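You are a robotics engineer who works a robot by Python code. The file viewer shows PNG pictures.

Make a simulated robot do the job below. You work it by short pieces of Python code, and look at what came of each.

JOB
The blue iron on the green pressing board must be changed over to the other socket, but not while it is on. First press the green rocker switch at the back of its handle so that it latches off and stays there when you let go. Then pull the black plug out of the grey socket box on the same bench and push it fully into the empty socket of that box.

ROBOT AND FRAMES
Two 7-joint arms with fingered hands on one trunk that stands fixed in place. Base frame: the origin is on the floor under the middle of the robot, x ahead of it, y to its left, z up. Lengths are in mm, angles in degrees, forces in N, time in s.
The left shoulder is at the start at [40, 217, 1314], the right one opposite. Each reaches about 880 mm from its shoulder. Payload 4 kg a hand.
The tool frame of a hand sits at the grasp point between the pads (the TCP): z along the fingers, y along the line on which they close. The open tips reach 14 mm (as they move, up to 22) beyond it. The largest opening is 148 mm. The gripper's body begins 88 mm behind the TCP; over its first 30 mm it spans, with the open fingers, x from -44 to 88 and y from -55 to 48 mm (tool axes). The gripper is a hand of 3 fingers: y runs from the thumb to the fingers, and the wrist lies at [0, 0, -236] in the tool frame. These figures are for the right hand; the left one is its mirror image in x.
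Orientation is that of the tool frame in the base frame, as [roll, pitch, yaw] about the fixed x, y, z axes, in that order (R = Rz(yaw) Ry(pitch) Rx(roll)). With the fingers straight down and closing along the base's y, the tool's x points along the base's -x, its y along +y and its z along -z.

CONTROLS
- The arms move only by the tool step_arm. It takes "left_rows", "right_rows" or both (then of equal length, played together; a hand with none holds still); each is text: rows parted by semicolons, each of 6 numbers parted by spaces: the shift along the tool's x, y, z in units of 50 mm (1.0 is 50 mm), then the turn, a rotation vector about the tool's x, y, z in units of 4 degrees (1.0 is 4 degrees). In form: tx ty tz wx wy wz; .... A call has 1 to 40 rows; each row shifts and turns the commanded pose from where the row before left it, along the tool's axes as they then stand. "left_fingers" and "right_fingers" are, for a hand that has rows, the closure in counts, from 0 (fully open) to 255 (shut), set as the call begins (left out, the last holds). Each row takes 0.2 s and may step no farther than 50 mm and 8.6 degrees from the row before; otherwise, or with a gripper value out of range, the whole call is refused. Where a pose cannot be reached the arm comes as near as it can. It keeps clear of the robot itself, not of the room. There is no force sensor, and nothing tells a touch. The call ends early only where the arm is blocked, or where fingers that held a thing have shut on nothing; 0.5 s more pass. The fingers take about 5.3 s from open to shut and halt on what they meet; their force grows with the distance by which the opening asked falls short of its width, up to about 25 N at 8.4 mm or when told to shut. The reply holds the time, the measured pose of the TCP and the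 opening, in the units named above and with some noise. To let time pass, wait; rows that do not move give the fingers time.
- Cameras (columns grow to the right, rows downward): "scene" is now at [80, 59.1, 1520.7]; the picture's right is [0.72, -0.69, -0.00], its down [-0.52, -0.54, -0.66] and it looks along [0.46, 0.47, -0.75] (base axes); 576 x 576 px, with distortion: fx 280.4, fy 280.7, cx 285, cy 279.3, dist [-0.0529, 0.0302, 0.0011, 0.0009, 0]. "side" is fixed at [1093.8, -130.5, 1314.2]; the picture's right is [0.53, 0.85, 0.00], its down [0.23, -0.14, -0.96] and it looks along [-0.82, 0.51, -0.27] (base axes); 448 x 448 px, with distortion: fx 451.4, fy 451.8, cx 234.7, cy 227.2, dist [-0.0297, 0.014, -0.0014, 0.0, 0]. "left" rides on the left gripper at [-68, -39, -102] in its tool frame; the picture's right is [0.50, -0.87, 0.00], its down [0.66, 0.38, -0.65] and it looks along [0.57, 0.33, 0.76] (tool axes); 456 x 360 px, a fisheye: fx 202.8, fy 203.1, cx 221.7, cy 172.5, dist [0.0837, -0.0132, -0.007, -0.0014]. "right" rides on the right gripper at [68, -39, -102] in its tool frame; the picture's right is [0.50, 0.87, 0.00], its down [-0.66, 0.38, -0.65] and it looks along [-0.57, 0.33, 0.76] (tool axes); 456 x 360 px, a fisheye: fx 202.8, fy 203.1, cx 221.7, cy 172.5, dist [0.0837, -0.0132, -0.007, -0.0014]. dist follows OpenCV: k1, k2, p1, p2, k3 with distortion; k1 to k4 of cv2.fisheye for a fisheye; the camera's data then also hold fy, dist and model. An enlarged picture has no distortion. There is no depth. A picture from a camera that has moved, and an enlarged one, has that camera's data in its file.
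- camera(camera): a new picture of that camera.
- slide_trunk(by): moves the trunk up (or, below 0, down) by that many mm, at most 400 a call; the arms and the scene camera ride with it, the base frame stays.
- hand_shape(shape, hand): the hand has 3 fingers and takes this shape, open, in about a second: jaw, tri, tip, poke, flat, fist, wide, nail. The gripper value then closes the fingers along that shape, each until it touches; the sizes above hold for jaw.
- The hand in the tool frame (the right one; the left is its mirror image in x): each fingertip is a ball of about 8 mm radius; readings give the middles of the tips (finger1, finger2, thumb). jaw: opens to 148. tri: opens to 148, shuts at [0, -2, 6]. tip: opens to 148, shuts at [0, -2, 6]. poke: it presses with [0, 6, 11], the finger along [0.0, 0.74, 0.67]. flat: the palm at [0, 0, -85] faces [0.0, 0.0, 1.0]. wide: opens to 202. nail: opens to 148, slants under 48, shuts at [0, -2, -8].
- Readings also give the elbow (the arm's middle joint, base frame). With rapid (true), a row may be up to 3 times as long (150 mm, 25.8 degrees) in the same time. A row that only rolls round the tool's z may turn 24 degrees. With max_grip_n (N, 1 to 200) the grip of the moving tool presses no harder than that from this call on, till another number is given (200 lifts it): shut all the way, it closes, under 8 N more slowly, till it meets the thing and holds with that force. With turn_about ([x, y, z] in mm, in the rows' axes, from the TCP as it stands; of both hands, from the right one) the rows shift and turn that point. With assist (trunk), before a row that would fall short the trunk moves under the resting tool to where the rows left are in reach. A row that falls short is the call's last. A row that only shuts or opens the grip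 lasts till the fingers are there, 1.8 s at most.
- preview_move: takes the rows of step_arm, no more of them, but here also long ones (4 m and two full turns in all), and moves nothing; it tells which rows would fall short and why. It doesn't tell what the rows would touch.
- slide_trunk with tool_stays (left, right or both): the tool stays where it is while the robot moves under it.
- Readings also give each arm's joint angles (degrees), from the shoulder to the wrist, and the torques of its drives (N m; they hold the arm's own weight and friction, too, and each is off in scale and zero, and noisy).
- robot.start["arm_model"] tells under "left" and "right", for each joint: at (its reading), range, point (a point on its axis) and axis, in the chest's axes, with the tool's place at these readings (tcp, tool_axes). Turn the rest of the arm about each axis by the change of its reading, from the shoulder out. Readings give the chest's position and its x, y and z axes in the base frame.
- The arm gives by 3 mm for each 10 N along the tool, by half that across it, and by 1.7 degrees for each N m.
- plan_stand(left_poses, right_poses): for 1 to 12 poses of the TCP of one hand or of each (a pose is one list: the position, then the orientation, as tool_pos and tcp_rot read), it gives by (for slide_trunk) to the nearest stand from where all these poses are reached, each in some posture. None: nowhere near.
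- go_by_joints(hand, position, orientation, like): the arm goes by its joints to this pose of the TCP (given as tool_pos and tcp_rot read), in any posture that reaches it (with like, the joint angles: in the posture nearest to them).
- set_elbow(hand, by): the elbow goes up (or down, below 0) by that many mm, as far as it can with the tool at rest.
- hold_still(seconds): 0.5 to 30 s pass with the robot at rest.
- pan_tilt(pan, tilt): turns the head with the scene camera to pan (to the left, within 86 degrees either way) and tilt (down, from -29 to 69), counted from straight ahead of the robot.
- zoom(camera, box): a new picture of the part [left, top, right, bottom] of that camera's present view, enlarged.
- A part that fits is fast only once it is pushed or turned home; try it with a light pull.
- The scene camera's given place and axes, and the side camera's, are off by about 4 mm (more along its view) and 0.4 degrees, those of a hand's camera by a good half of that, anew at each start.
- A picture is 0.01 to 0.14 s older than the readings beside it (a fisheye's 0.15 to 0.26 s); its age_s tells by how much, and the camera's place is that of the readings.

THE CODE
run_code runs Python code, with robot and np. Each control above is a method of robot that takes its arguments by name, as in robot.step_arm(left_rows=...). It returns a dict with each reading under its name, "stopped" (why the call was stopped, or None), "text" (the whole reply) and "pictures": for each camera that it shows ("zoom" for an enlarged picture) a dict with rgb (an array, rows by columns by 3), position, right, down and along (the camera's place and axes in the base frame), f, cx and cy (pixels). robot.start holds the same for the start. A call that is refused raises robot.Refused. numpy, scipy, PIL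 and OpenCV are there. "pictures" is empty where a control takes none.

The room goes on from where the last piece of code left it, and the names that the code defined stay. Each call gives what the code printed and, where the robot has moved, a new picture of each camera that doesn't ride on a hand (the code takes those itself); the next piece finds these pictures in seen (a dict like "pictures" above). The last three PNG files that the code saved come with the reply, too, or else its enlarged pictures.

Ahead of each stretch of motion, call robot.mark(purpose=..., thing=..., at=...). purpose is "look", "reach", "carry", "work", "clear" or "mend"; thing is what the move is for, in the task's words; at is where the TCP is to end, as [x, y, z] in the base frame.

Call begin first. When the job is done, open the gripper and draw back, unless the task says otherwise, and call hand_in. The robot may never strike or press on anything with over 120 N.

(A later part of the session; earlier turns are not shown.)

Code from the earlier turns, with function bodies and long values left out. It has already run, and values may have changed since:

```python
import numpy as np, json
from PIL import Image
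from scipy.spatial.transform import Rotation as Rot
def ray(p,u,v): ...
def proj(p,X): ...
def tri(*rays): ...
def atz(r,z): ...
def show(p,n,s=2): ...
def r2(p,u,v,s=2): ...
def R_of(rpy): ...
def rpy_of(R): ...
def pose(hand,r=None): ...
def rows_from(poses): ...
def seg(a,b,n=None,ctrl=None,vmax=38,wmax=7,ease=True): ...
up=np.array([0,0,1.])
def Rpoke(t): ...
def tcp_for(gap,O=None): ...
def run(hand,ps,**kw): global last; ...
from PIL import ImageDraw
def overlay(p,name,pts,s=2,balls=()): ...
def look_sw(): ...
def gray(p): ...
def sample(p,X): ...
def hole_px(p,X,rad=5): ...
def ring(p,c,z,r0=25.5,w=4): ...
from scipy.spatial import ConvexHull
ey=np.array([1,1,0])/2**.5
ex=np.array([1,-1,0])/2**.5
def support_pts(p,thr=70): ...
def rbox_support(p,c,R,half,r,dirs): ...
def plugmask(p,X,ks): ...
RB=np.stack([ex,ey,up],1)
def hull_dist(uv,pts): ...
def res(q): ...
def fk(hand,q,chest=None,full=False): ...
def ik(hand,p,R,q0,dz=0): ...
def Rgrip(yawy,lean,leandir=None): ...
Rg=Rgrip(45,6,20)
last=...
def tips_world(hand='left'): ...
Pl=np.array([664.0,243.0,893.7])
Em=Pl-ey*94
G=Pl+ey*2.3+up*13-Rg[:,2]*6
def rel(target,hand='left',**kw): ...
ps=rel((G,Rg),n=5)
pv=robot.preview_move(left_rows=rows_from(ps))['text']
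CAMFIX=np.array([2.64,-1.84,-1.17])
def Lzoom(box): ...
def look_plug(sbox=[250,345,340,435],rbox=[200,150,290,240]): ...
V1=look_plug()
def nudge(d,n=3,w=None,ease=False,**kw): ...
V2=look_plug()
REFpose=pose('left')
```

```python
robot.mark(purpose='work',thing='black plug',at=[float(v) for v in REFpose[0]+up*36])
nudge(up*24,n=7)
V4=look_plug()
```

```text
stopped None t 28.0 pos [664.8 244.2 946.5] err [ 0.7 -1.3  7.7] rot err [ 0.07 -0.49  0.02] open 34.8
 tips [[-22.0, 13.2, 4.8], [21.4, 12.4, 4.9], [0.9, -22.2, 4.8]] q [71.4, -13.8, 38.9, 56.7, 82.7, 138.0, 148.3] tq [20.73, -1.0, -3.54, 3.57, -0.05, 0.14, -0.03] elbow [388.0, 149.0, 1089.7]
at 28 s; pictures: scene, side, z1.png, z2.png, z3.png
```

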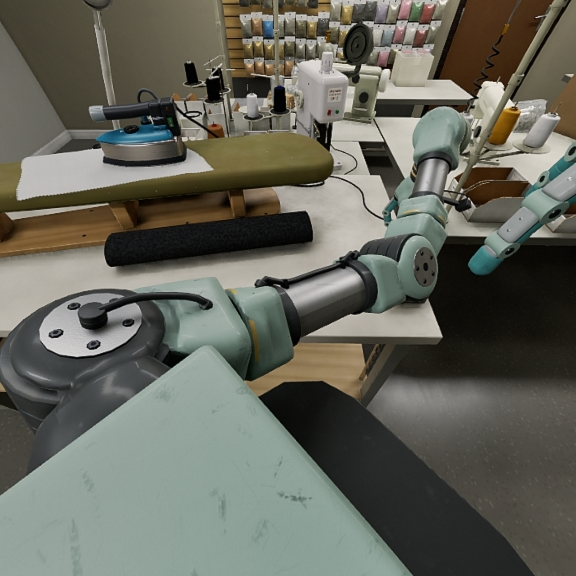

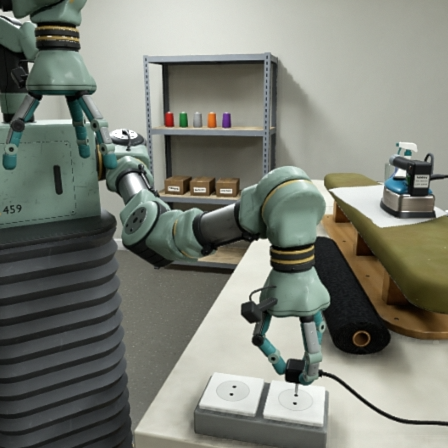

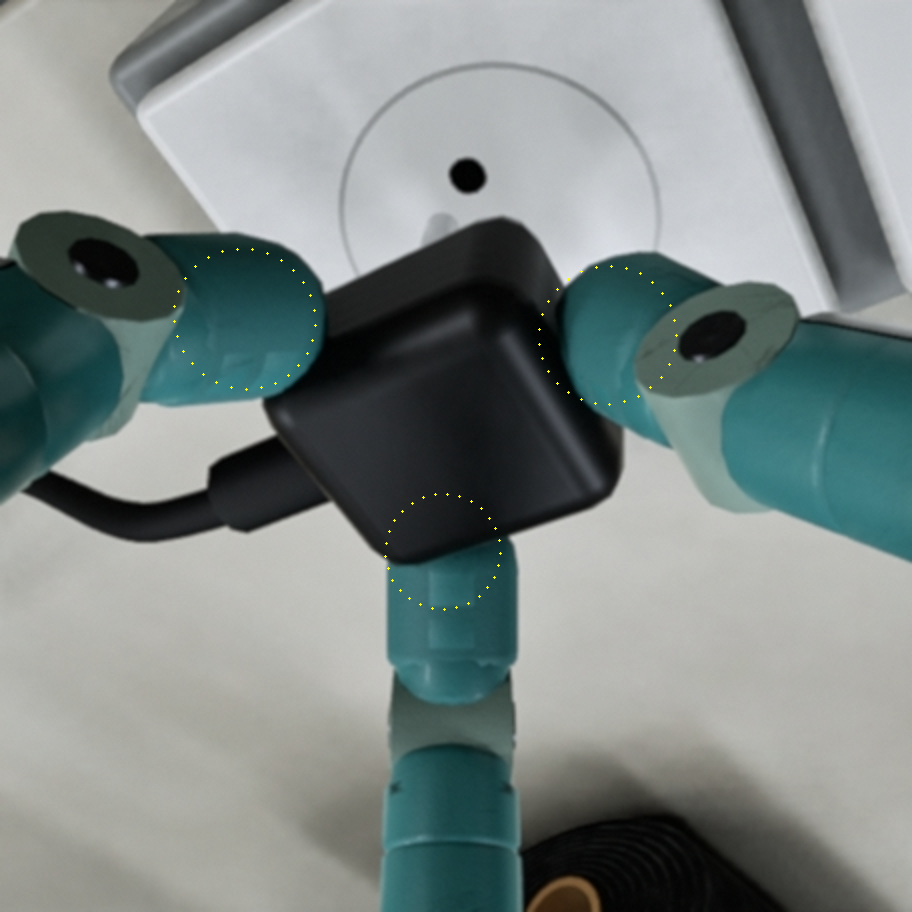

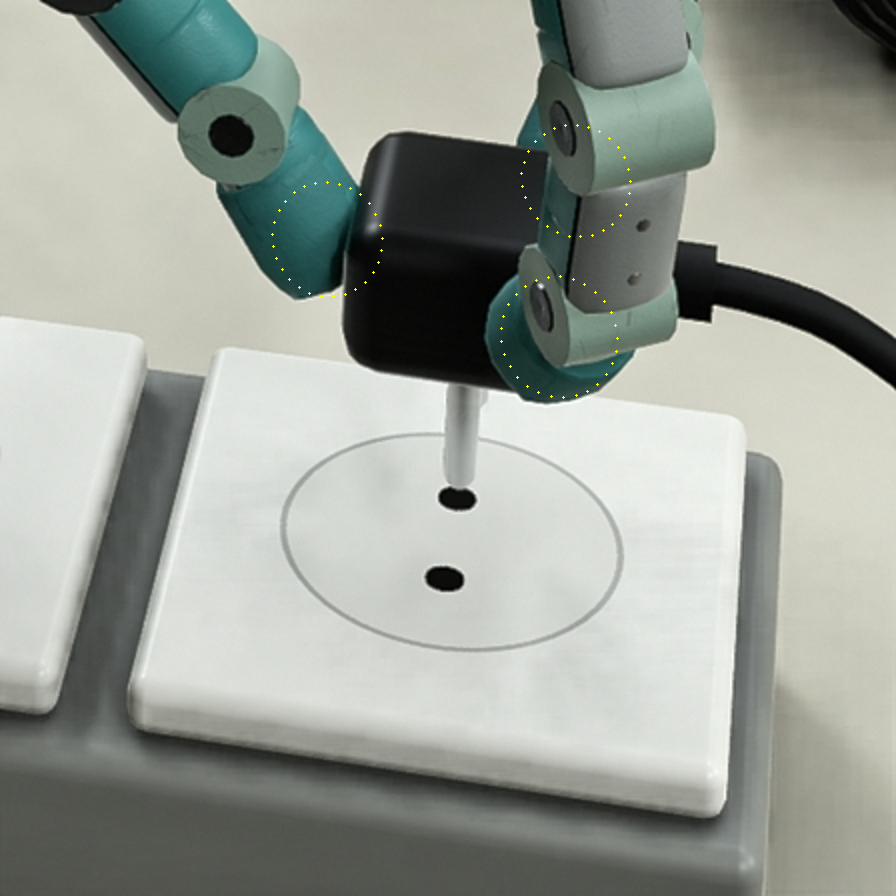

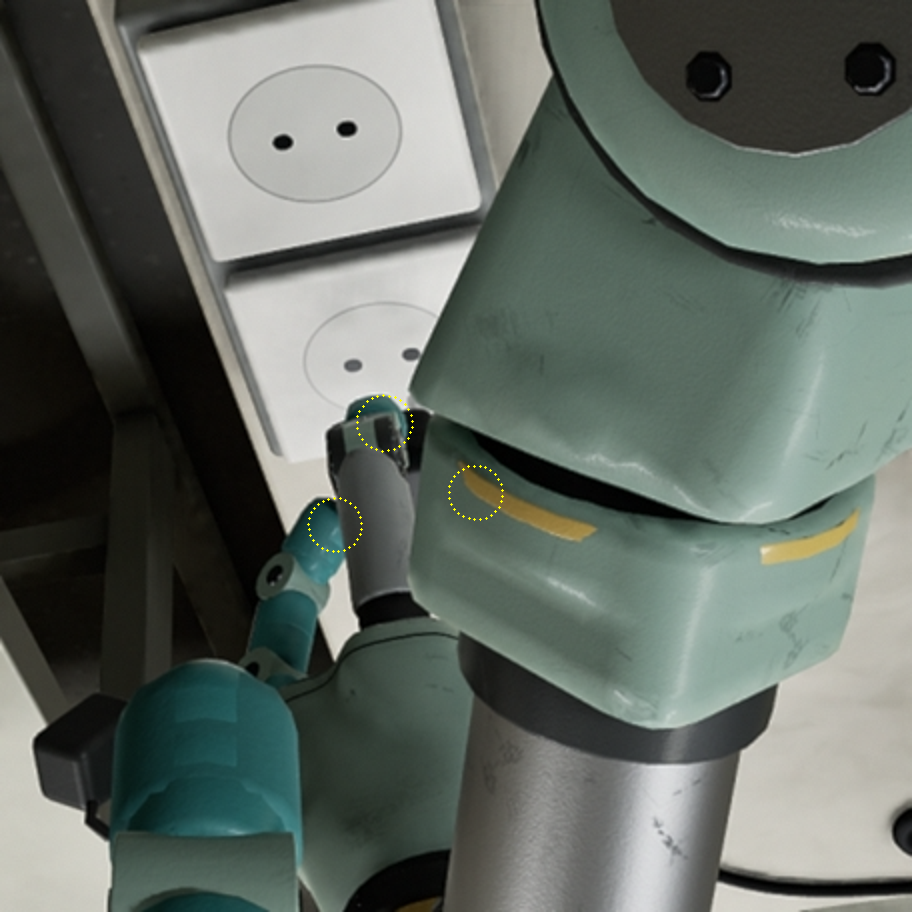

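```python
def rel_tri(obs,H):
    # obs: (pic, hole px, feature px) in 2x pixels; each camera is shifted so that its hole ray meets H
    rs=[]
    for p,h,f in obs:
        o,d=r2(p,*h);o2=o+(H-(o+d*((H-o)@d)));rs.append((o2,r2(p,*f)[1]))
    X,e=tri(*rs);d=X-H;return np.array([d@ex,d@ey,d[2]]),e
off,e=rel_tri([(V4[0],(468,175),(442,227)),(V4[1],(445,579),(459,477))],Pl+ex*9.5);print(off,e)
p_,R_=pose('left')
goal=p_-ey*94-ex*off[0]-ey*off[1]-up*(off[2]-7.5)
ps=seg((p_,R_),(goal,R_),ctrl=np.r_[goal[:2],p_[2]]+ey*12,n=7)
pv=robot.preview_move(left_rows=rows_from(ps+seg(ps[-1],(goal-up*35,R_),n=3)[1:]))['text'];print(pv)
assert 'every row is in reach' in pv and abs(off[0])<4 and abs(off[1])<4 and 13<off[2]<22
robot.mark(purpose='carry',thing='black plug',at=[float(v) for v in goal])
run('left',ps)
def look_pin():
    La=Lzoom([180,90,260,170])
    Sa=robot.zoom(camera='side',box=[200,345,265,410])['pictures']['zoom']
    Ra=robot.zoom(camera='right',box=[207,143,257,193])['pictures']['zoom']
    for p,n in zip([La,Sa,Ra],'123'): show(p,f'z{n}.png')
    return La,Sa,Ra
V5=look_pin()
```

```text
[ 1.18  1.4  18.36] [0.1, 0.1]
left hand would fall short: row 5, 6 (row 5: the arm would meet the robot's body; short by 13.0 mm and 0.0 degrees; another posture of the arm reaches the last pose; with assist the robot looks for a place from which the rows are in reach)
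left fingertips at the last pose, as now bent (base frame): [[622.0, 172.0, 898.0], [592.0, 203.0, 896.0], [582.0, 163.0, 894.0]]
Traceback (most recent call last):
  File "code26", line 13, in <module>
    assert 'every row is in reach' in pv and abs(off[0])<4 and abs(off[1])<4 and 13<off[2]<22
           ^^^^^^^^^^^^^^^^^^^^^^^^^^^^^^^^^^^^^^^^^^^^^^^^^^^^^^^^^^^^^^^^^^^^^^^^^^^^^^^^^^
AssertionError
at 28 s; pictures: scene, side
```

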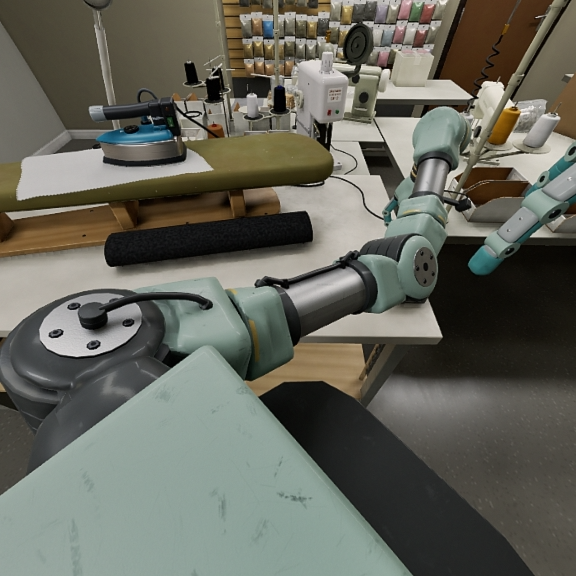

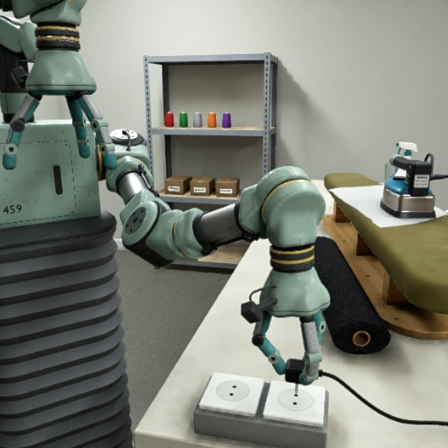

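```python
for n in (7,10,14,20):
  for name,c in [('late',np.r_[goal[:2],p_[2]]+ey*12),('line',None),('bow',(p_+goal)/2+ex*15),('bow-',(p_+goal)/2-ex*15)]:
    ps=seg((p_,R_),(goal,R_),ctrl=c,n=n)
    print(n,name,robot.preview_move(left_rows=rows_from(ps+seg(ps[-1],(goal-up*38,R_),n=8)[1:]))['text'].split('\n')[0])
```

```text
7 late left hand would fall short: row 5, 6 (row 5: the arm would meet the robot's body; short by 13.0 mm and 0.0 degrees; another posture of the arm reaches the last pose; with assist the robot looks for a place from which the rows are in reach)
7 line left hand would fall short: row 6, 7 (row 6: the arm would meet the robot's body; short by 14.0 mm and 0.0 degrees; another posture of the arm reaches the last pose; with assist the robot looks for a place from which the rows are in reach)
7 bow left hand would fall short: row 6, 7 (row 6: the arm would meet the robot's body; short by 13.0 mm and 0.0 degrees; another posture of the arm reaches the last pose; with assist the robot looks for a place from which the rows are in reach)
7 bow- left hand would fall short: row 6, 7 (row 6: the arm would meet the robot's body; short by 14.0 mm and 0.0 degrees; another posture of the arm reaches the last pose; with assist the robot looks for a place from which the rows are in reach)
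10 late left hand would fall short: row 6, 7, 8, 9 (row 6: the arm would meet the robot's body; short by 10.0 mm and 0.0 degrees; another posture of the arm reaches the last pose; with assist the robot looks for a place from which the rows are in reach)
10 line left hand would fall short: row 8, 9, 10 (row 8: the arm would meet the robot's body; short by 9.0 mm and 0.0 degrees; another posture of the arm reaches the last pose; with assist the robot looks for a place from which the rows are in reach)
10 bow left hand would fall short: row 8, 9, 10 (row 8: the arm would meet the robot's body; short by 9.0 mm and 0.0 degrees; another posture of the arm reaches the last pose; with assist the robot looks for a place from which the rows are in reach)
10 bow- left hand would fall short: row 8, 9, 10 (row 8: the arm would meet the robot's body; short by 11.0 mm and 0.0 degrees; another posture of the arm reaches the last pose; with assist the robot looks for a place from which the rows are in reach)
14 late left hand would fall short: row 9, 10, 11 (row 9: the arm would meet the robot's body; short by 6.0 mm and 0.0 degrees; another posture of the arm reaches the last pose; with assist the robot looks for a place from which the rows are in reach)
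14 line left hand would fall short: row 11, 12, 13, 14 (row 11: the arm would meet the robot's body; short by 6.0 mm and 0.0 degrees; another posture of the arm reaches the last pose; with assist the robot looks for a place from which the rows are in reach)
14 bow left hand would fall short: row 11, 12, 13, 14 (row 11: the arm would meet the robot's body; short by 7.0 mm and 0.0 degrees; another posture of the arm reaches the last pose; with assist the robot looks for a place from which the rows are in reach)
14 bow- left hand would fall short: row 11, 12, 13, 14 (row 11: the arm would meet the robot's body; short by 7.0 mm and 0.0 degrees; another posture of the arm reaches the last pose; with assist the robot looks for a place from which the rows are in reach)
20 late left hand would fall short: row 12, 13, 14 (row 12: the arm would meet the robot's body; short by 5.0 mm and 0.0 degrees; another posture of the arm reaches the last pose; with assist the robot looks for a place from which the rows are in reach)
20 line left hand would fall short: row 15, 16, 17, 18, 19 (row 15: the arm would meet the robot's body; short by 4.0 mm and 0.0 degrees; another posture of the arm reaches the last pose; with assist the robot looks for a place from which the rows are in reach)
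20 bow left hand would fall short: row 16, 17, 18, 19 (row 16: the arm would meet the robot's body; short by 3.0 mm and 0.0 degrees; another posture of the arm reaches the last pose; with assist the robot looks for a place from which the rows are in reach)
20 bow- left hand would fall short: row 15, 16, 17, 18, 19 (row 15: the arm would meet the robot's body; short by 4.0 mm and 0.0 degrees; another posture of the arm reaches the last pose; with assist the robot looks for a place from which the rows are in reach)
at 28 s; pictures: scene, side
```

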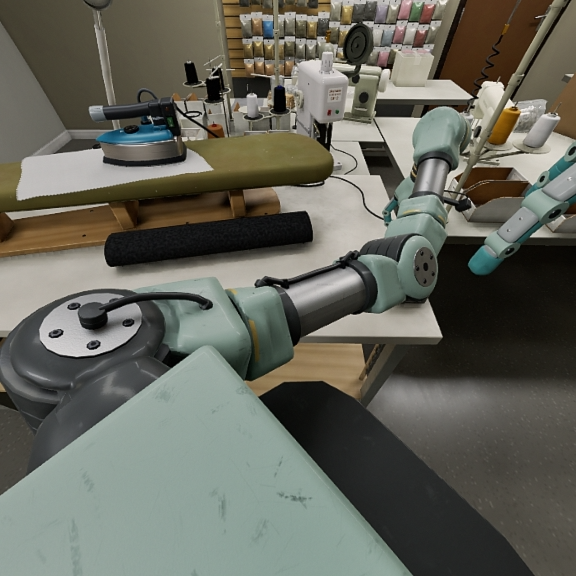

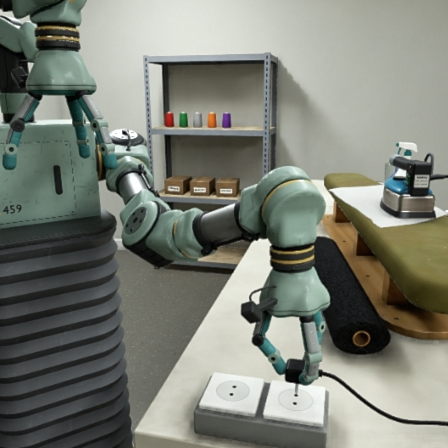

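```python
ps=seg((p_,R_),(goal,R_),ctrl=np.r_[goal[:2],p_[2]]+ey*12,n=8)
pr,Rr=pose('right')
for dv in ([0,-40,0],[0,-70,0],[0,-70,20]):
    rs=seg((pr,Rr),(pr+np.array(dv),Rr),n=8)
    print(dv,robot.preview_move(left_rows=rows_from(ps+seg(ps[-1],(goal-up*38,R_),n=4)[1:]+seg((goal-up*38,R_),(goal+up*70,R_),n=4)[1:]),right_rows=rows_from(rs+[rs[-1]]*8))['text'])
```

```text
[0, -40, 0] left hand would fall short: row 5, 6, 7, 14, 15, 16 (row 5: the arm would meet the robot's body; short by 7.0 mm and 0.0 degrees; another posture of the arm reaches the last pose; with assist the robot looks for a place from which the rows are in reach)
left fingertips at the last pose, as now bent (base frame): [[622.0, 171.0, 1003.0], [592.0, 202.0, 1001.0], [582.0, 162.0, 998.0]]
right fingertips at the last pose, as now bent (base frame): [[310.0, 21.0, 1224.0], [452.0, 21.0, 1224.0], [381.0, -102.0, 1224.0]]
[0, -70, 0] left hand would fall short: row 5, 6, 7, 14, 15, 16 (row 5: the arm would meet the robot's body; short by 7.0 mm and 0.0 degrees; another posture of the arm reaches the last pose; with assist the robot looks for a place from which the rows are in reach)
left fingertips at the last pose, as now bent (base frame): [[622.0, 171.0, 1003.0], [592.0, 202.0, 1001.0], [582.0, 162.0, 998.0]]
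right fingertips at the last pose, as now bent (base frame): [[310.0, -9.0, 1224.0], [452.0, -9.0, 1224.0], [381.0, -132.0, 1224.0]]
[0, -70, 20] left hand would fall short: row 5, 6, 7, 14, 15, 16 (row 5: the arm would meet the robot's body; short by 7.0 mm and 0.0 degrees; another posture of the arm reaches the last pose; with assist the robot looks for a place from which the rows are in reach)
left fingertips at the last pose, as now bent (base frame): [[622.0, 171.0, 1003.0], [592.0, 202.0, 1001.0], [582.0, 162.0, 998.0]]
right fingertips at the last pose, as now bent (base frame): [[310.0, -9.0, 1244.0], [452.0, -10.0, 1244.0], [381.0, -133.0, 1244.0]]
at 28 s; pictures: scene, side
```

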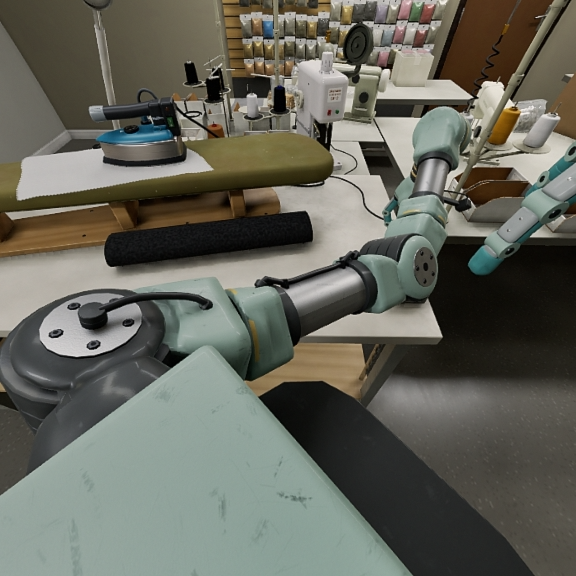

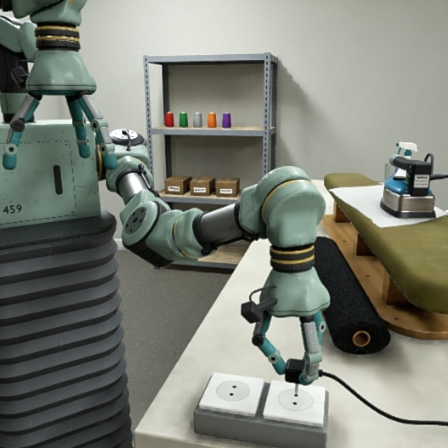

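```python
qn=np.array(last['left_joint angles']);rt=tips_world('right')
def segd(a,b,x):
    t=np.clip((x-a)@(b-a)/((b-a)@(b-a)),0,1);return np.linalg.norm(a+t*(b-a)-x)
for dv in ([-67,-67,0],[-100,0,0],[-100,60,0],[-100,120,0],[-10,-120,0],[0,0,60],[-67,-67,-40],[-67,67,60]):
    pp=seg((p_,R_),(p_+np.array(dv),R_),n=10,ease=False)
    q=qn.copy()
    for a,b in pp[1:]: q,e=ik('left',a,b,q)
    pts=fk('left',q,full=True)[2]
    print(dv,robot.preview_move(left_rows=rows_from(pp))['text'].split('\n')[0][:140]);print('   ',q,pts[3],min(min(segd(pts[3],pts[5],x),segd(pts[1],pts[3],x)) for x in rt).round(0))
```

```text
[-67, -67, 0] left hand would fall short: row 8, 9, 10 (row 8: the arm would meet the robot's body; short by 10.0 mm and 0.0 degrees; another posture of t
    [ 60.7  -21.    27.11  75.59  66.2  162.   129.88] [ 355.06   96.92 1037.22] 138.0
[-100, 0, 0] left hand would fall short: row 7, 8, 9, 10 (row 7: the arm would meet the robot's body; short by 9.0 mm and 0.0 degrees; another posture of
    [ 61.46 -21.    38.56  86.05  55.55 162.   112.18] [ 357.01  101.63 1037.7 ] 161.0
[-100, 60, 0] every row is in reach
    [ 68.01 -21.    52.77  88.05  59.84 145.63 113.79] [ 371.34  106.46 1069.14] 146.0
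[-100, 120, 0] every row is in reach
    [ 70.35 -14.09  56.74  84.13  62.74 142.31 111.81] [ 385.35  150.47 1077.52] 159.0
[-10, -120, 0] every row is in reach
    [ 68.32 -21.    26.16  55.31  87.25 142.75 160.04] [ 371.65   96.46 1080.49] 113.0
[0, 0, 60] every row is in reach
    [ 78.36 -12.8   40.15  52.74  75.35 144.54 143.7 ] [ 398.19  152.9  1132.96] 128.0
[-67, -67, -40] left hand would fall short: row 10 (row 10: the arm would meet the robot's body; short by 10.0 mm and 0.0 degrees; another posture of the ar
    [ 55.3  -21.    24.84  78.94  70.41 160.68 132.02] [ 339.88   95.96 1008.95] 158.0
[-67, 67, 60] every row is in reach
    [ 78.06 -17.74  55.3   76.64  55.64 145.64 117.61] [ 391.76  127.18 1126.39] 119.0
at 28 s; pictures: scene, side
```

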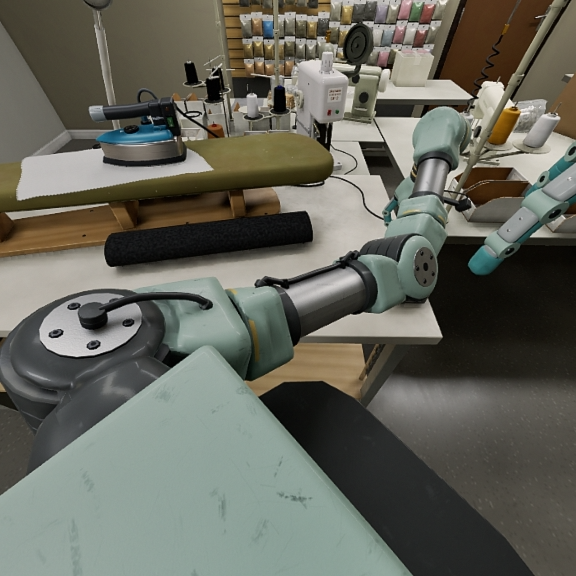

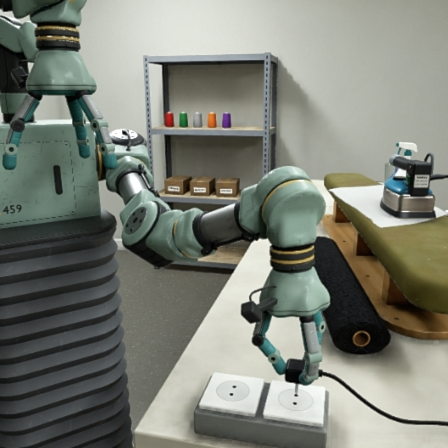

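```python
for dz in (0,40,60,80,100,130):
    q=qn.copy()
    for k in range(1,5): q,e=ik('left',p_,R_,q,dz*k/4)
    qs=q.copy()
    for a,b in ps[1:]: q,e=ik('left',a,b,q,dz)
    q2_,e2=ik('left',goal-up*30,R_,q,dz);q3_,e3=ik('left',goal+up*30,R_,q,dz)
    w=p_-R_[:,2]*236;sh=np.array(last['chest position'])+[35.5,214.6,1.3+dz]
    print(dz,np.linalg.norm(w-sh).round(0),'\n  ',qs,'\n  ',q,e.round(2),'\n  ',q2_,e2.round(2),'\n  ',q3_,e3.round(2))
```

```text
0 601.0 
   [ 71.9  -12.79  38.85  54.09  85.   136.14 150.74] 
   [ 58.89 -21.    26.22  77.06  67.13 162.   130.01] 12.62 
   [ 54.93 -20.8   24.35  79.34  69.81 161.82 131.1 ] 0.0 
   [ 63.97 -21.    29.24  73.05  64.04 162.   129.2 ] 24.35
40 603.0 
   [ 68.39 -12.65  39.07  53.33  91.03 129.31 156.09] 
   [ 54.11 -21.    24.86  79.05  74.   157.21 135.32] 0.0 
   [ 50.48 -18.69  21.27  77.8   84.1  151.86 143.67] 0.0 
   [ 57.49 -21.    25.57  78.01  67.93 162.   130.24] 8.28
60 605.0 
   [ 66.88 -12.52  39.46  52.45  93.84 125.62 158.85] 
   [ 52.36 -21.    25.25  78.28  80.56 150.45 141.7 ] 0.0 
   [ 49.37 -19.66  23.56  76.66  89.22 143.88 149.38] 0.0 
   [ 55.03 -21.    24.72  79.34  70.02 161.16 131.46] 0.0
80 607.0 
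   [ 65.53 -12.33  39.99  51.2   96.5  121.78 161.64] 
   [ 50.77 -21.    25.78  77.26  85.99 144.45 147.05] 0.0 
   [ 48.21 -20.11  25.12  75.25  93.49 137.51 154.  ] 0.0 
   [ 53.22 -21.    25.04  78.7   77.46 153.7  138.68] 0.0
100 610.0 
   [ 64.34 -12.05  40.64  49.57  99.01 117.78 164.49] 
   [ 49.33 -21.    26.46  75.99  90.67 138.85 151.73] 0.0 
   [ 47.13 -20.32  26.43  73.58  97.27 131.8  158.08] 0.0 
   [ 51.55 -21.    25.5   77.8   83.38 147.38 144.47] 0.0
130 616.0 
   [ 62.89 -11.41  41.8   46.28 102.51 111.49 168.91] 
   [ 47.5  -21.    27.82  73.58  96.63 130.83 157.89] 0.0 
   [ 45.74 -20.39  28.33  70.54 102.22 123.78 163.56] 0.0 
   [ 49.33 -21.    26.46  75.99  90.67 138.85 151.73] 0.0
at 28 s; pictures: none, as the robot has not moved
```

```python
robot.mark(purpose='carry',thing='black plug',at=[float(v) for v in goal])
Rhold=R_.copy()
last=robot.slide_trunk(by=75,tool_stays='left');print(last['stopped'],last['left_tool_pos'],last['left_tcp_rot'],last['left_joint angles'],last['chest position'])
p1,R1=pose('left')
ps=seg((p1,R1),(goal,Rhold),ctrl=np.r_[goal[:2],p1[2]]+ey*12,n=7)
pv=robot.preview_move(left_rows=rows_from(ps+seg(ps[-1],(goal-up*38,Rhold),n=4)[1:]))['text'];print(pv)
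assert 'every row is in reach' in pv
run('left',ps)
def look_pin():
    La=Lzoom([180,90,260,170])
    Sa=robot.zoom(camera='side',box=[200,345,265,410])['pictures']['zoom']
    Rr=robot.camera(camera='right')['pictures']['right'];u,v=proj(Rr,Em+up*15)[0]
    Ra=robot.zoom(camera='right',box=[int(u-22),int(v-22),int(u+22),int(v+22)])['pictures']['zoom']
    for p,n in zip([La,Sa,Ra],'123'): show(p,f'z{n}.png')
    return La,Sa,Ra
V5=look_pin()
```

```text
None [664.5, 244.3, 946.0] [174.9, 2.9, 134.8] [64.7, -13.2, 38.8, 54.7, 94.7, 125.1, 158.7] [7.5, -0.4, 1259.2]
every row is in reach
left fingertips at the last pose, as now bent (base frame): [[622.0, 171.0, 895.0], [591.0, 203.0, 893.0], [581.0, 162.0, 891.0]]
stopped None t 32.5 pos [596.3 177.  935.9] err [-0.21 -0.57  0.26] rot err [ 0.21 -0.07  0.01] open 35.3
 tips [[-22.0, 13.2, 4.8], [22.2, 13.6, 5.4], [0.9, -22.2, 4.8]] q [48.9, -17.7, 18.3, 79.3, 83.7, 155.1, 142.6] tq [17.12, -2.61, -2.98, 4.07, 0.04, 0.29, -0.03] elbow [321.0, 117.1, 1048.9]
at 33 s; pictures: scene, side, z1.png, z2.png, z3.png
```

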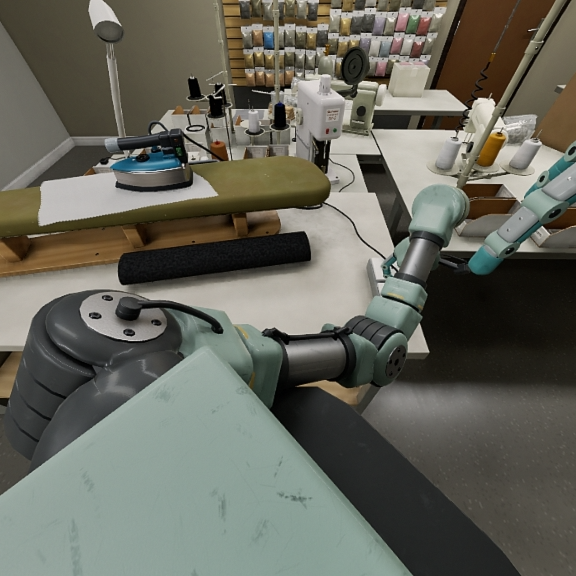

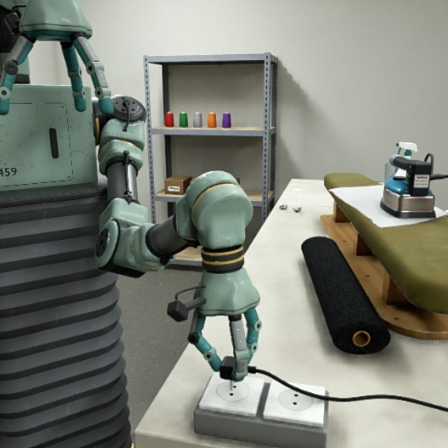

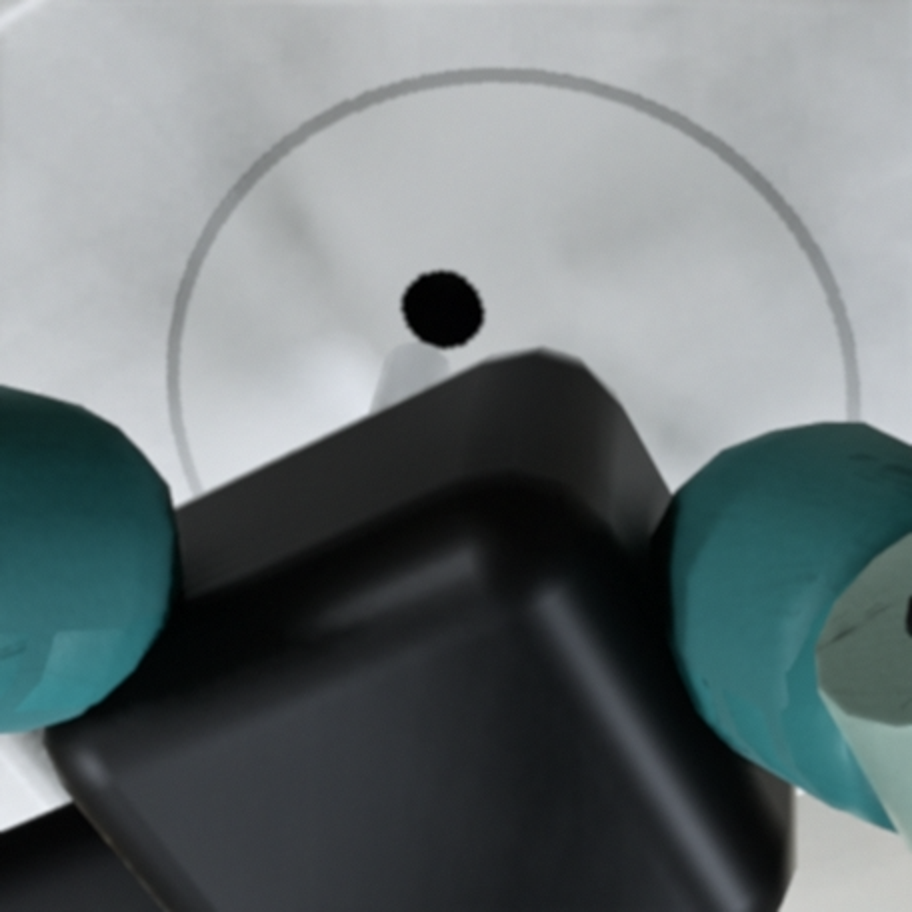

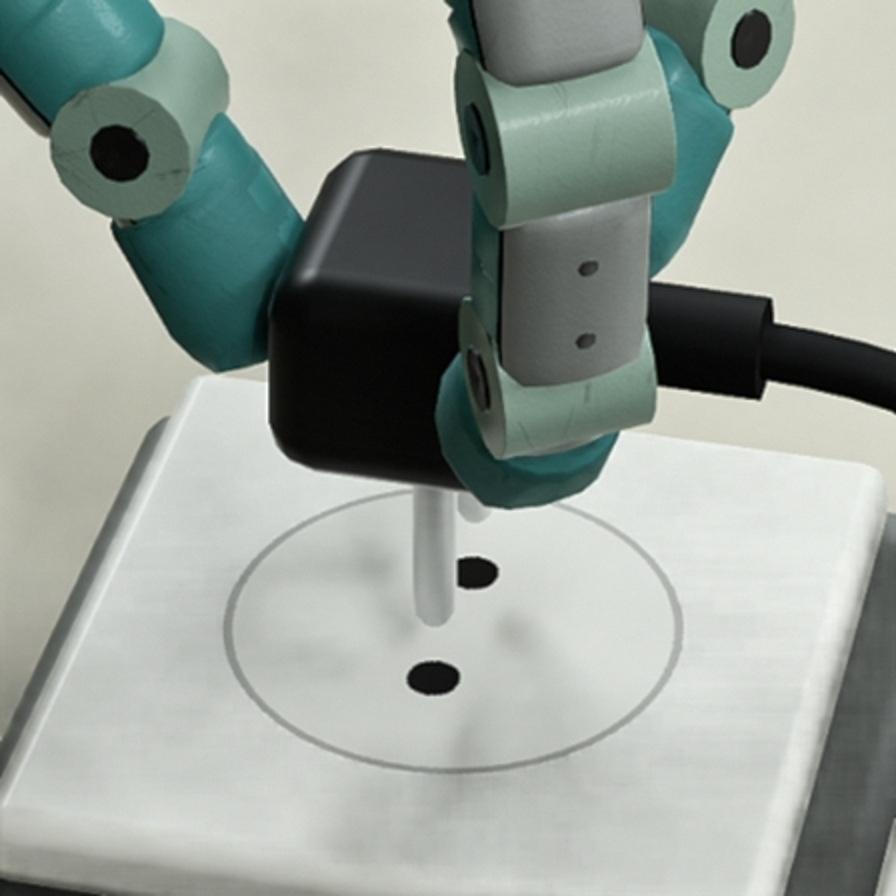

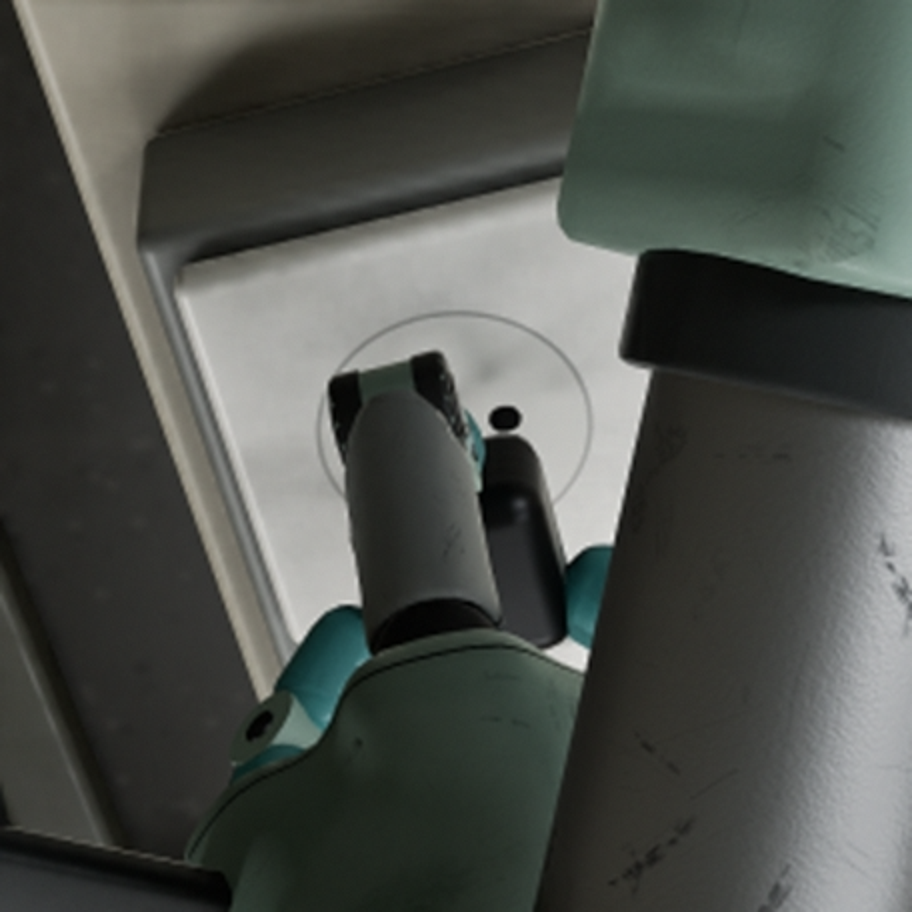

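```python
off,e=rel_tri([(V5[0],(443,309),(416,376)),(V5[1],(433.5,678),(434.5,607))],Em+ex*9.5);print(off,e)
# far pin, at the same height
hf=atz(r2(V5[1],473,573),893.5);pf=atz(r2(V5[1],474.5,504),893.5+off[2]);print((pf-hf)@ex,(pf-hf)@ey)
print(np.degrees(Rot.from_matrix(pose('left')[1]@REFpose[1].T).as_rotvec()),pose('left')[0]-(REFpose[0]-94*ey))
```

```text
[0.25 0.51 9.44] [0.4, 0.4]
0.7935992050785413 0.3567127055397873
[ 0.21 -0.21  0.01] [-0.63 -0.73 26.1 ]
at 33 s; pictures: none, as the robot has not moved
```

```python
robot.mark(purpose='work',thing='black plug',at=[float(v) for v in REFpose[0]-94*ey])
p1,R1=pose('left');Zfree=p1[2];c=-ex*0.35-ey*0.4
ps=[(p1,R1),(p1+c*.7-up*3.5,R1),(p1+c-up*6.5,R1),(p1+c-up*9,R1),(p1+c-up*11,R1),(p1+c-up*13,R1)]
run('left',ps)
V6=look_pin()
```

```text
stopped None t 33.9 pos [594.7 177.5 923.1] err [-1.07  0.54  0.2 ] rot err [ 0.07 -0.07  0.  ] open 35.4
 tips [[-22.0, 13.2, 4.8], [22.2, 13.6, 5.4], [0.9, -22.2, 4.8]] q [47.6, -16.7, 16.7, 78.5, 88.3, 152.4, 146.7] tq [16.07, -2.35, -2.68, 3.88, 0.27, 0.08, 0.02] elbow [320.2, 120.7, 1043.9]
at 34 s; pictures: scene, side, z1.png, z2.png, z3.png
```

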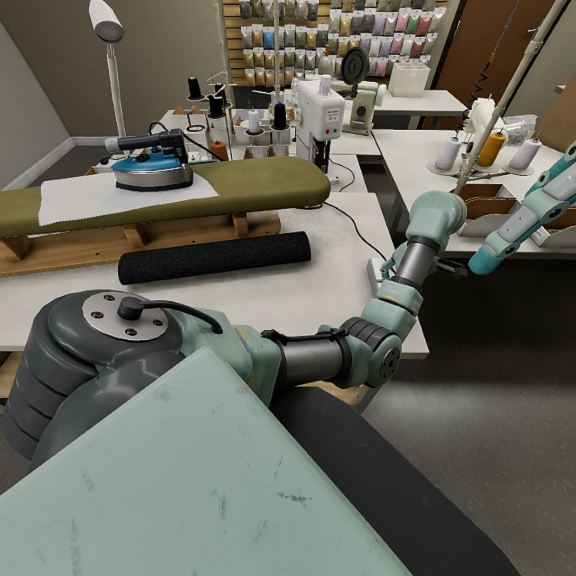

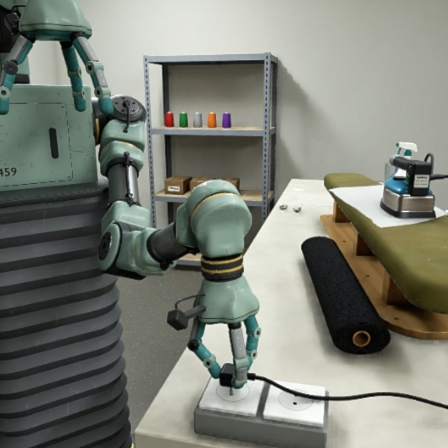

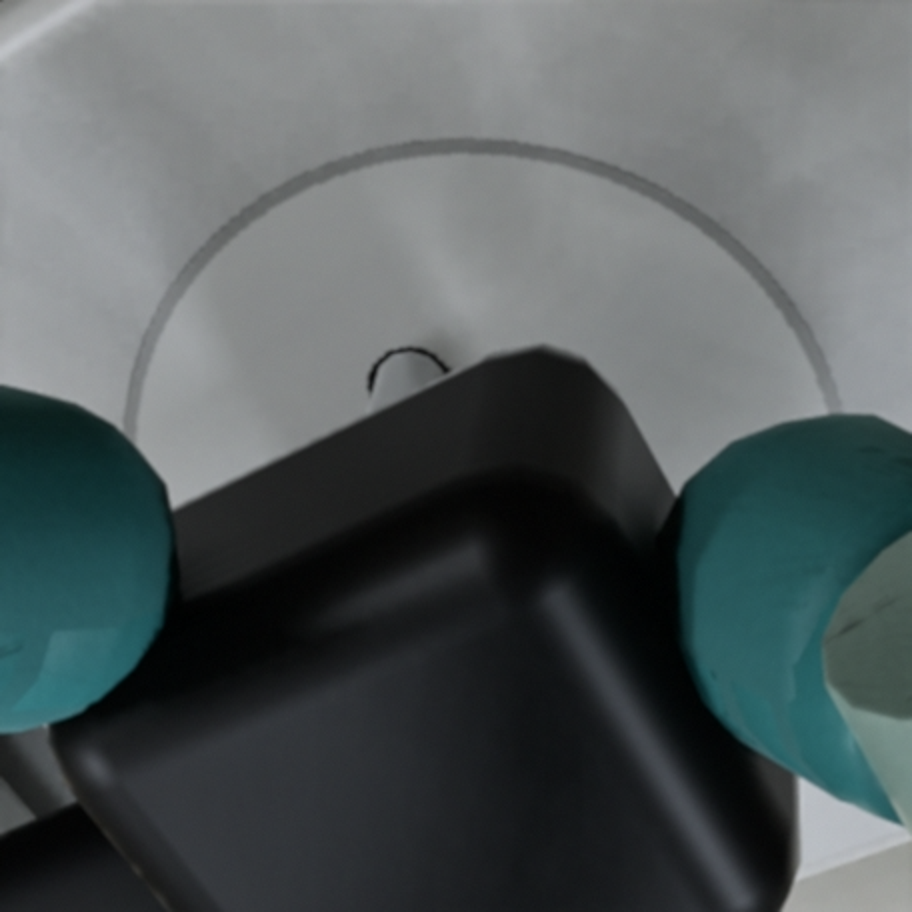

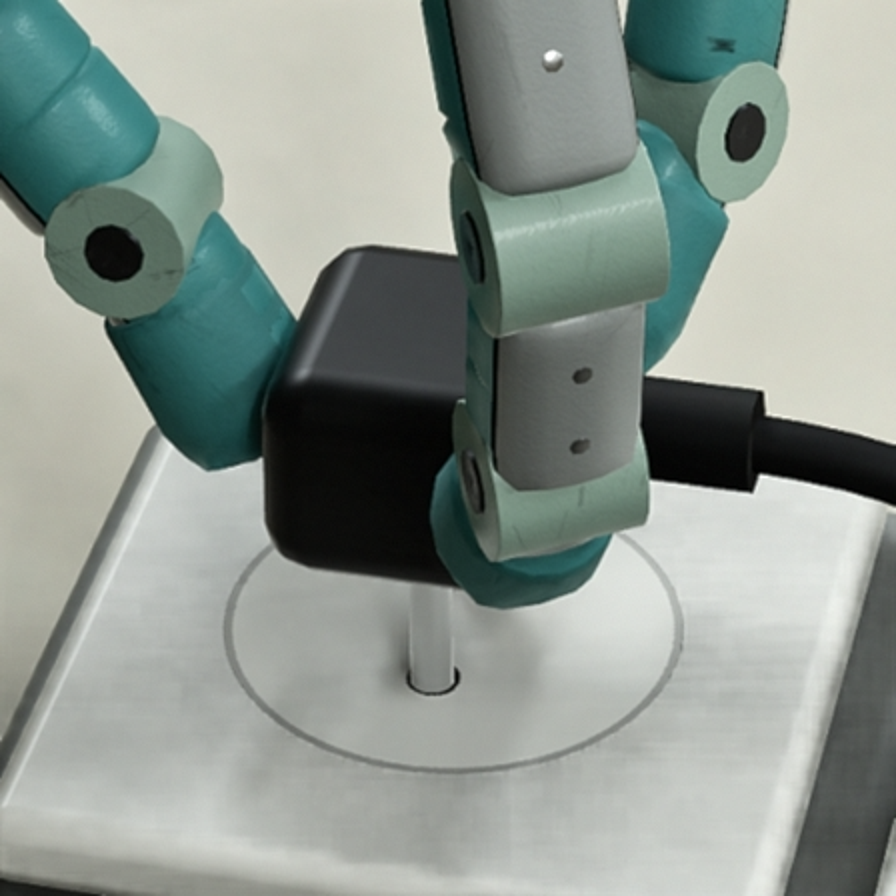

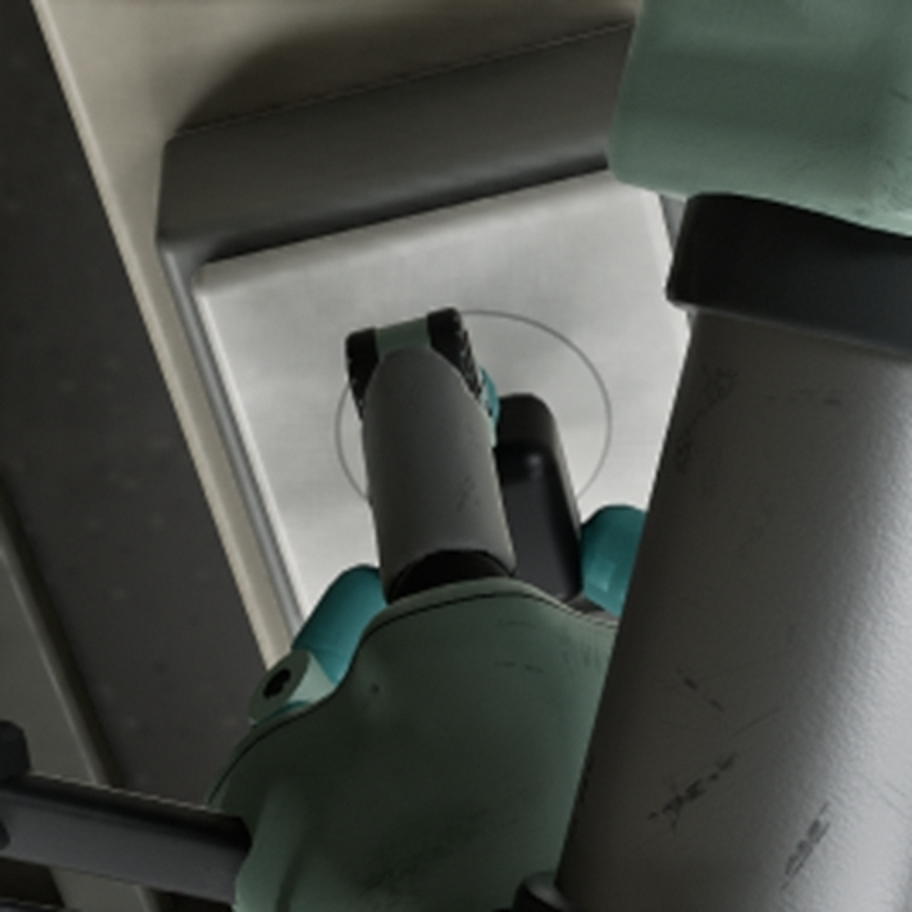

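```python
robot.mark(purpose='work',thing='black plug',at=[float(v) for v in REFpose[0]-94*ey])
nudge(-up*24.5,n=8,ease=True)
def seat_check():
    Sa=robot.zoom(camera='side',box=[200,355,265,420])['pictures']['zoom']
    q=np.array([33.26,35.38,23.2,4.94,0.13,0.08,0.58])
    cc=np.array([598.41,175.7,893.5+q[2]/2+q[6]])+ex*q[4]+ey*q[5]
    _,uv=rbox_support(Sa,cc,RB,q[:3]/2,q[3],np.eye(2));h=ConvexHull(uv)
    im=Image.fromarray(Sa['rgb']);im=im.resize((im.width*2,im.height*2),Image.BICUBIC);d=ImageDraw.Draw(im)
    pts=[tuple((uv[i]+.5)*2-.5) for i in h.vertices];d.line(pts+pts[:1],fill='red');im.save('z1.png')
    La=Lzoom([140,85,300,245]);show(La,'z2.png');return Sa,La
V7=seat_check()
```

```text
stopped None t 35.8 pos [595.2 174.8 909.2] err [ 0.5 -2.7 10.6] rot err [-0.14 -0.28 -0.09] open 37.0
 tips [[-20.5, 11.3, 4.7], [21.9, 11.4, 3.4], [0.2, -20.2, 3.2]] q [46.3, -15.9, 15.9, 76.9, 94.9, 146.8, 152.8] tq [8.29, -0.31, 0.05, -0.42, 0.26, -0.39, 0.08] elbow [316.9, 124.9, 1035.5]
at 36 s; pictures: scene, side, z1.png, z2.png
```

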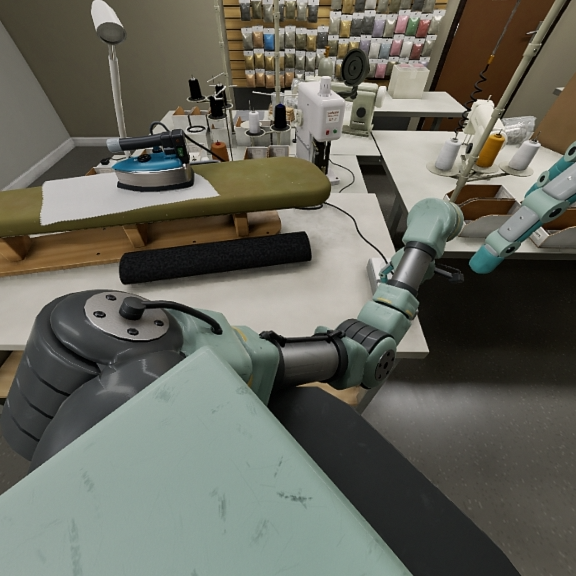

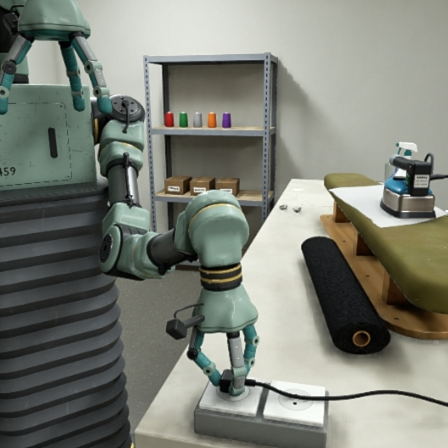

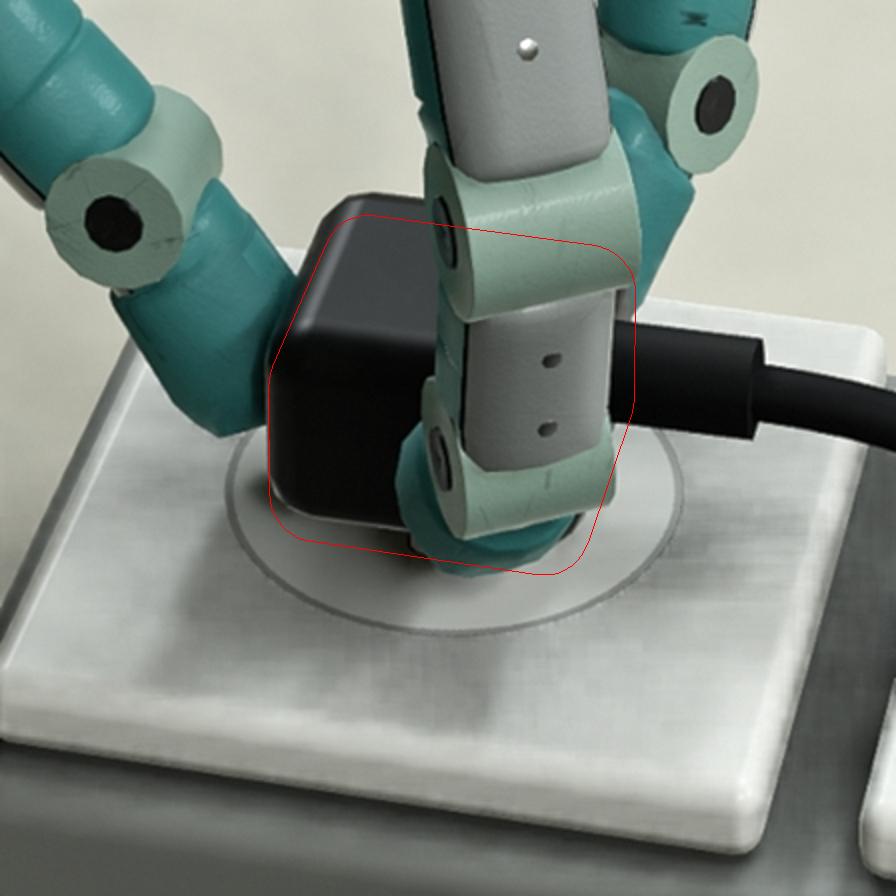

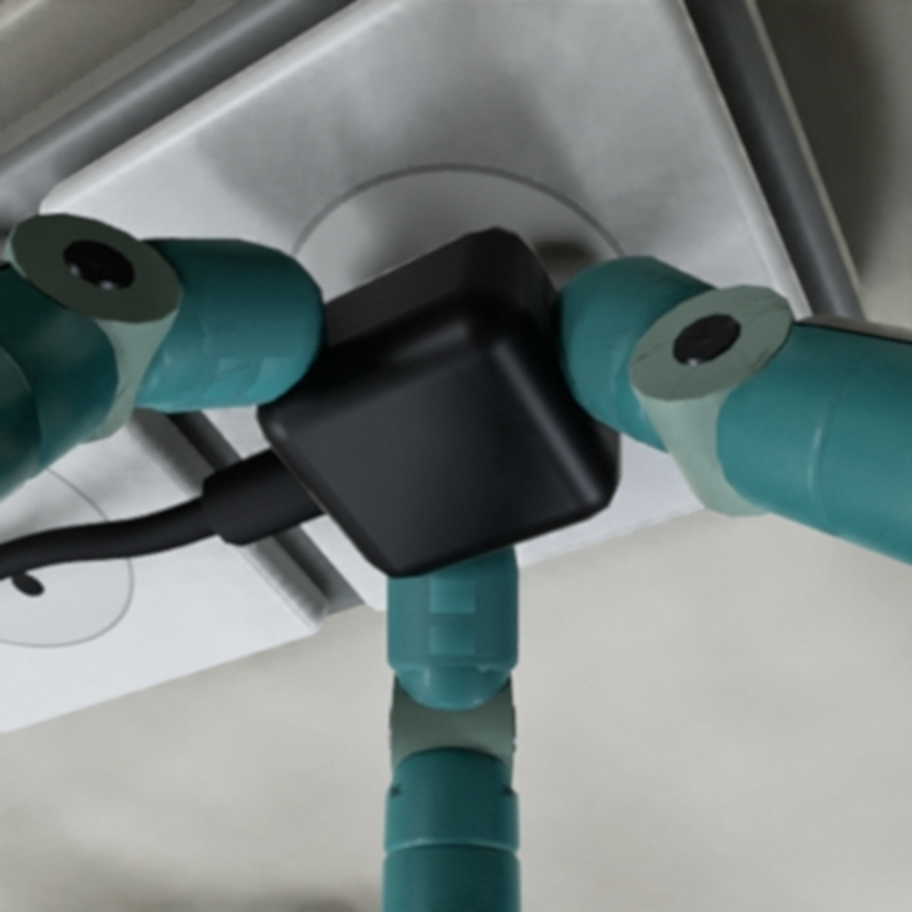

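```python
robot.mark(purpose='work',thing='black plug',at=[float(v) for v in pose('left')[0]-up*3])
nudge(-up*8,n=4)
V8=seat_check()
```

```text
stopped None t 36.9 pos [595.  173.8 904.8] err [-0.2 -1.   3.6] rot err [ 0.07 -0.07  0.01] open 37.8
 tips [[-20.5, 11.3, 4.7], [21.9, 11.4, 3.4], [-0.1, -19.2, 3.7]] q [46.1, -15.8, 16.0, 76.1, 96.9, 144.6, 154.8] tq [5.96, 0.09, 0.55, -1.69, 0.34, -0.54, 0.09] elbow [312.2, 125.7, 1037.4]
at 37 s; pictures: scene, side, z1.png, z2.png
```

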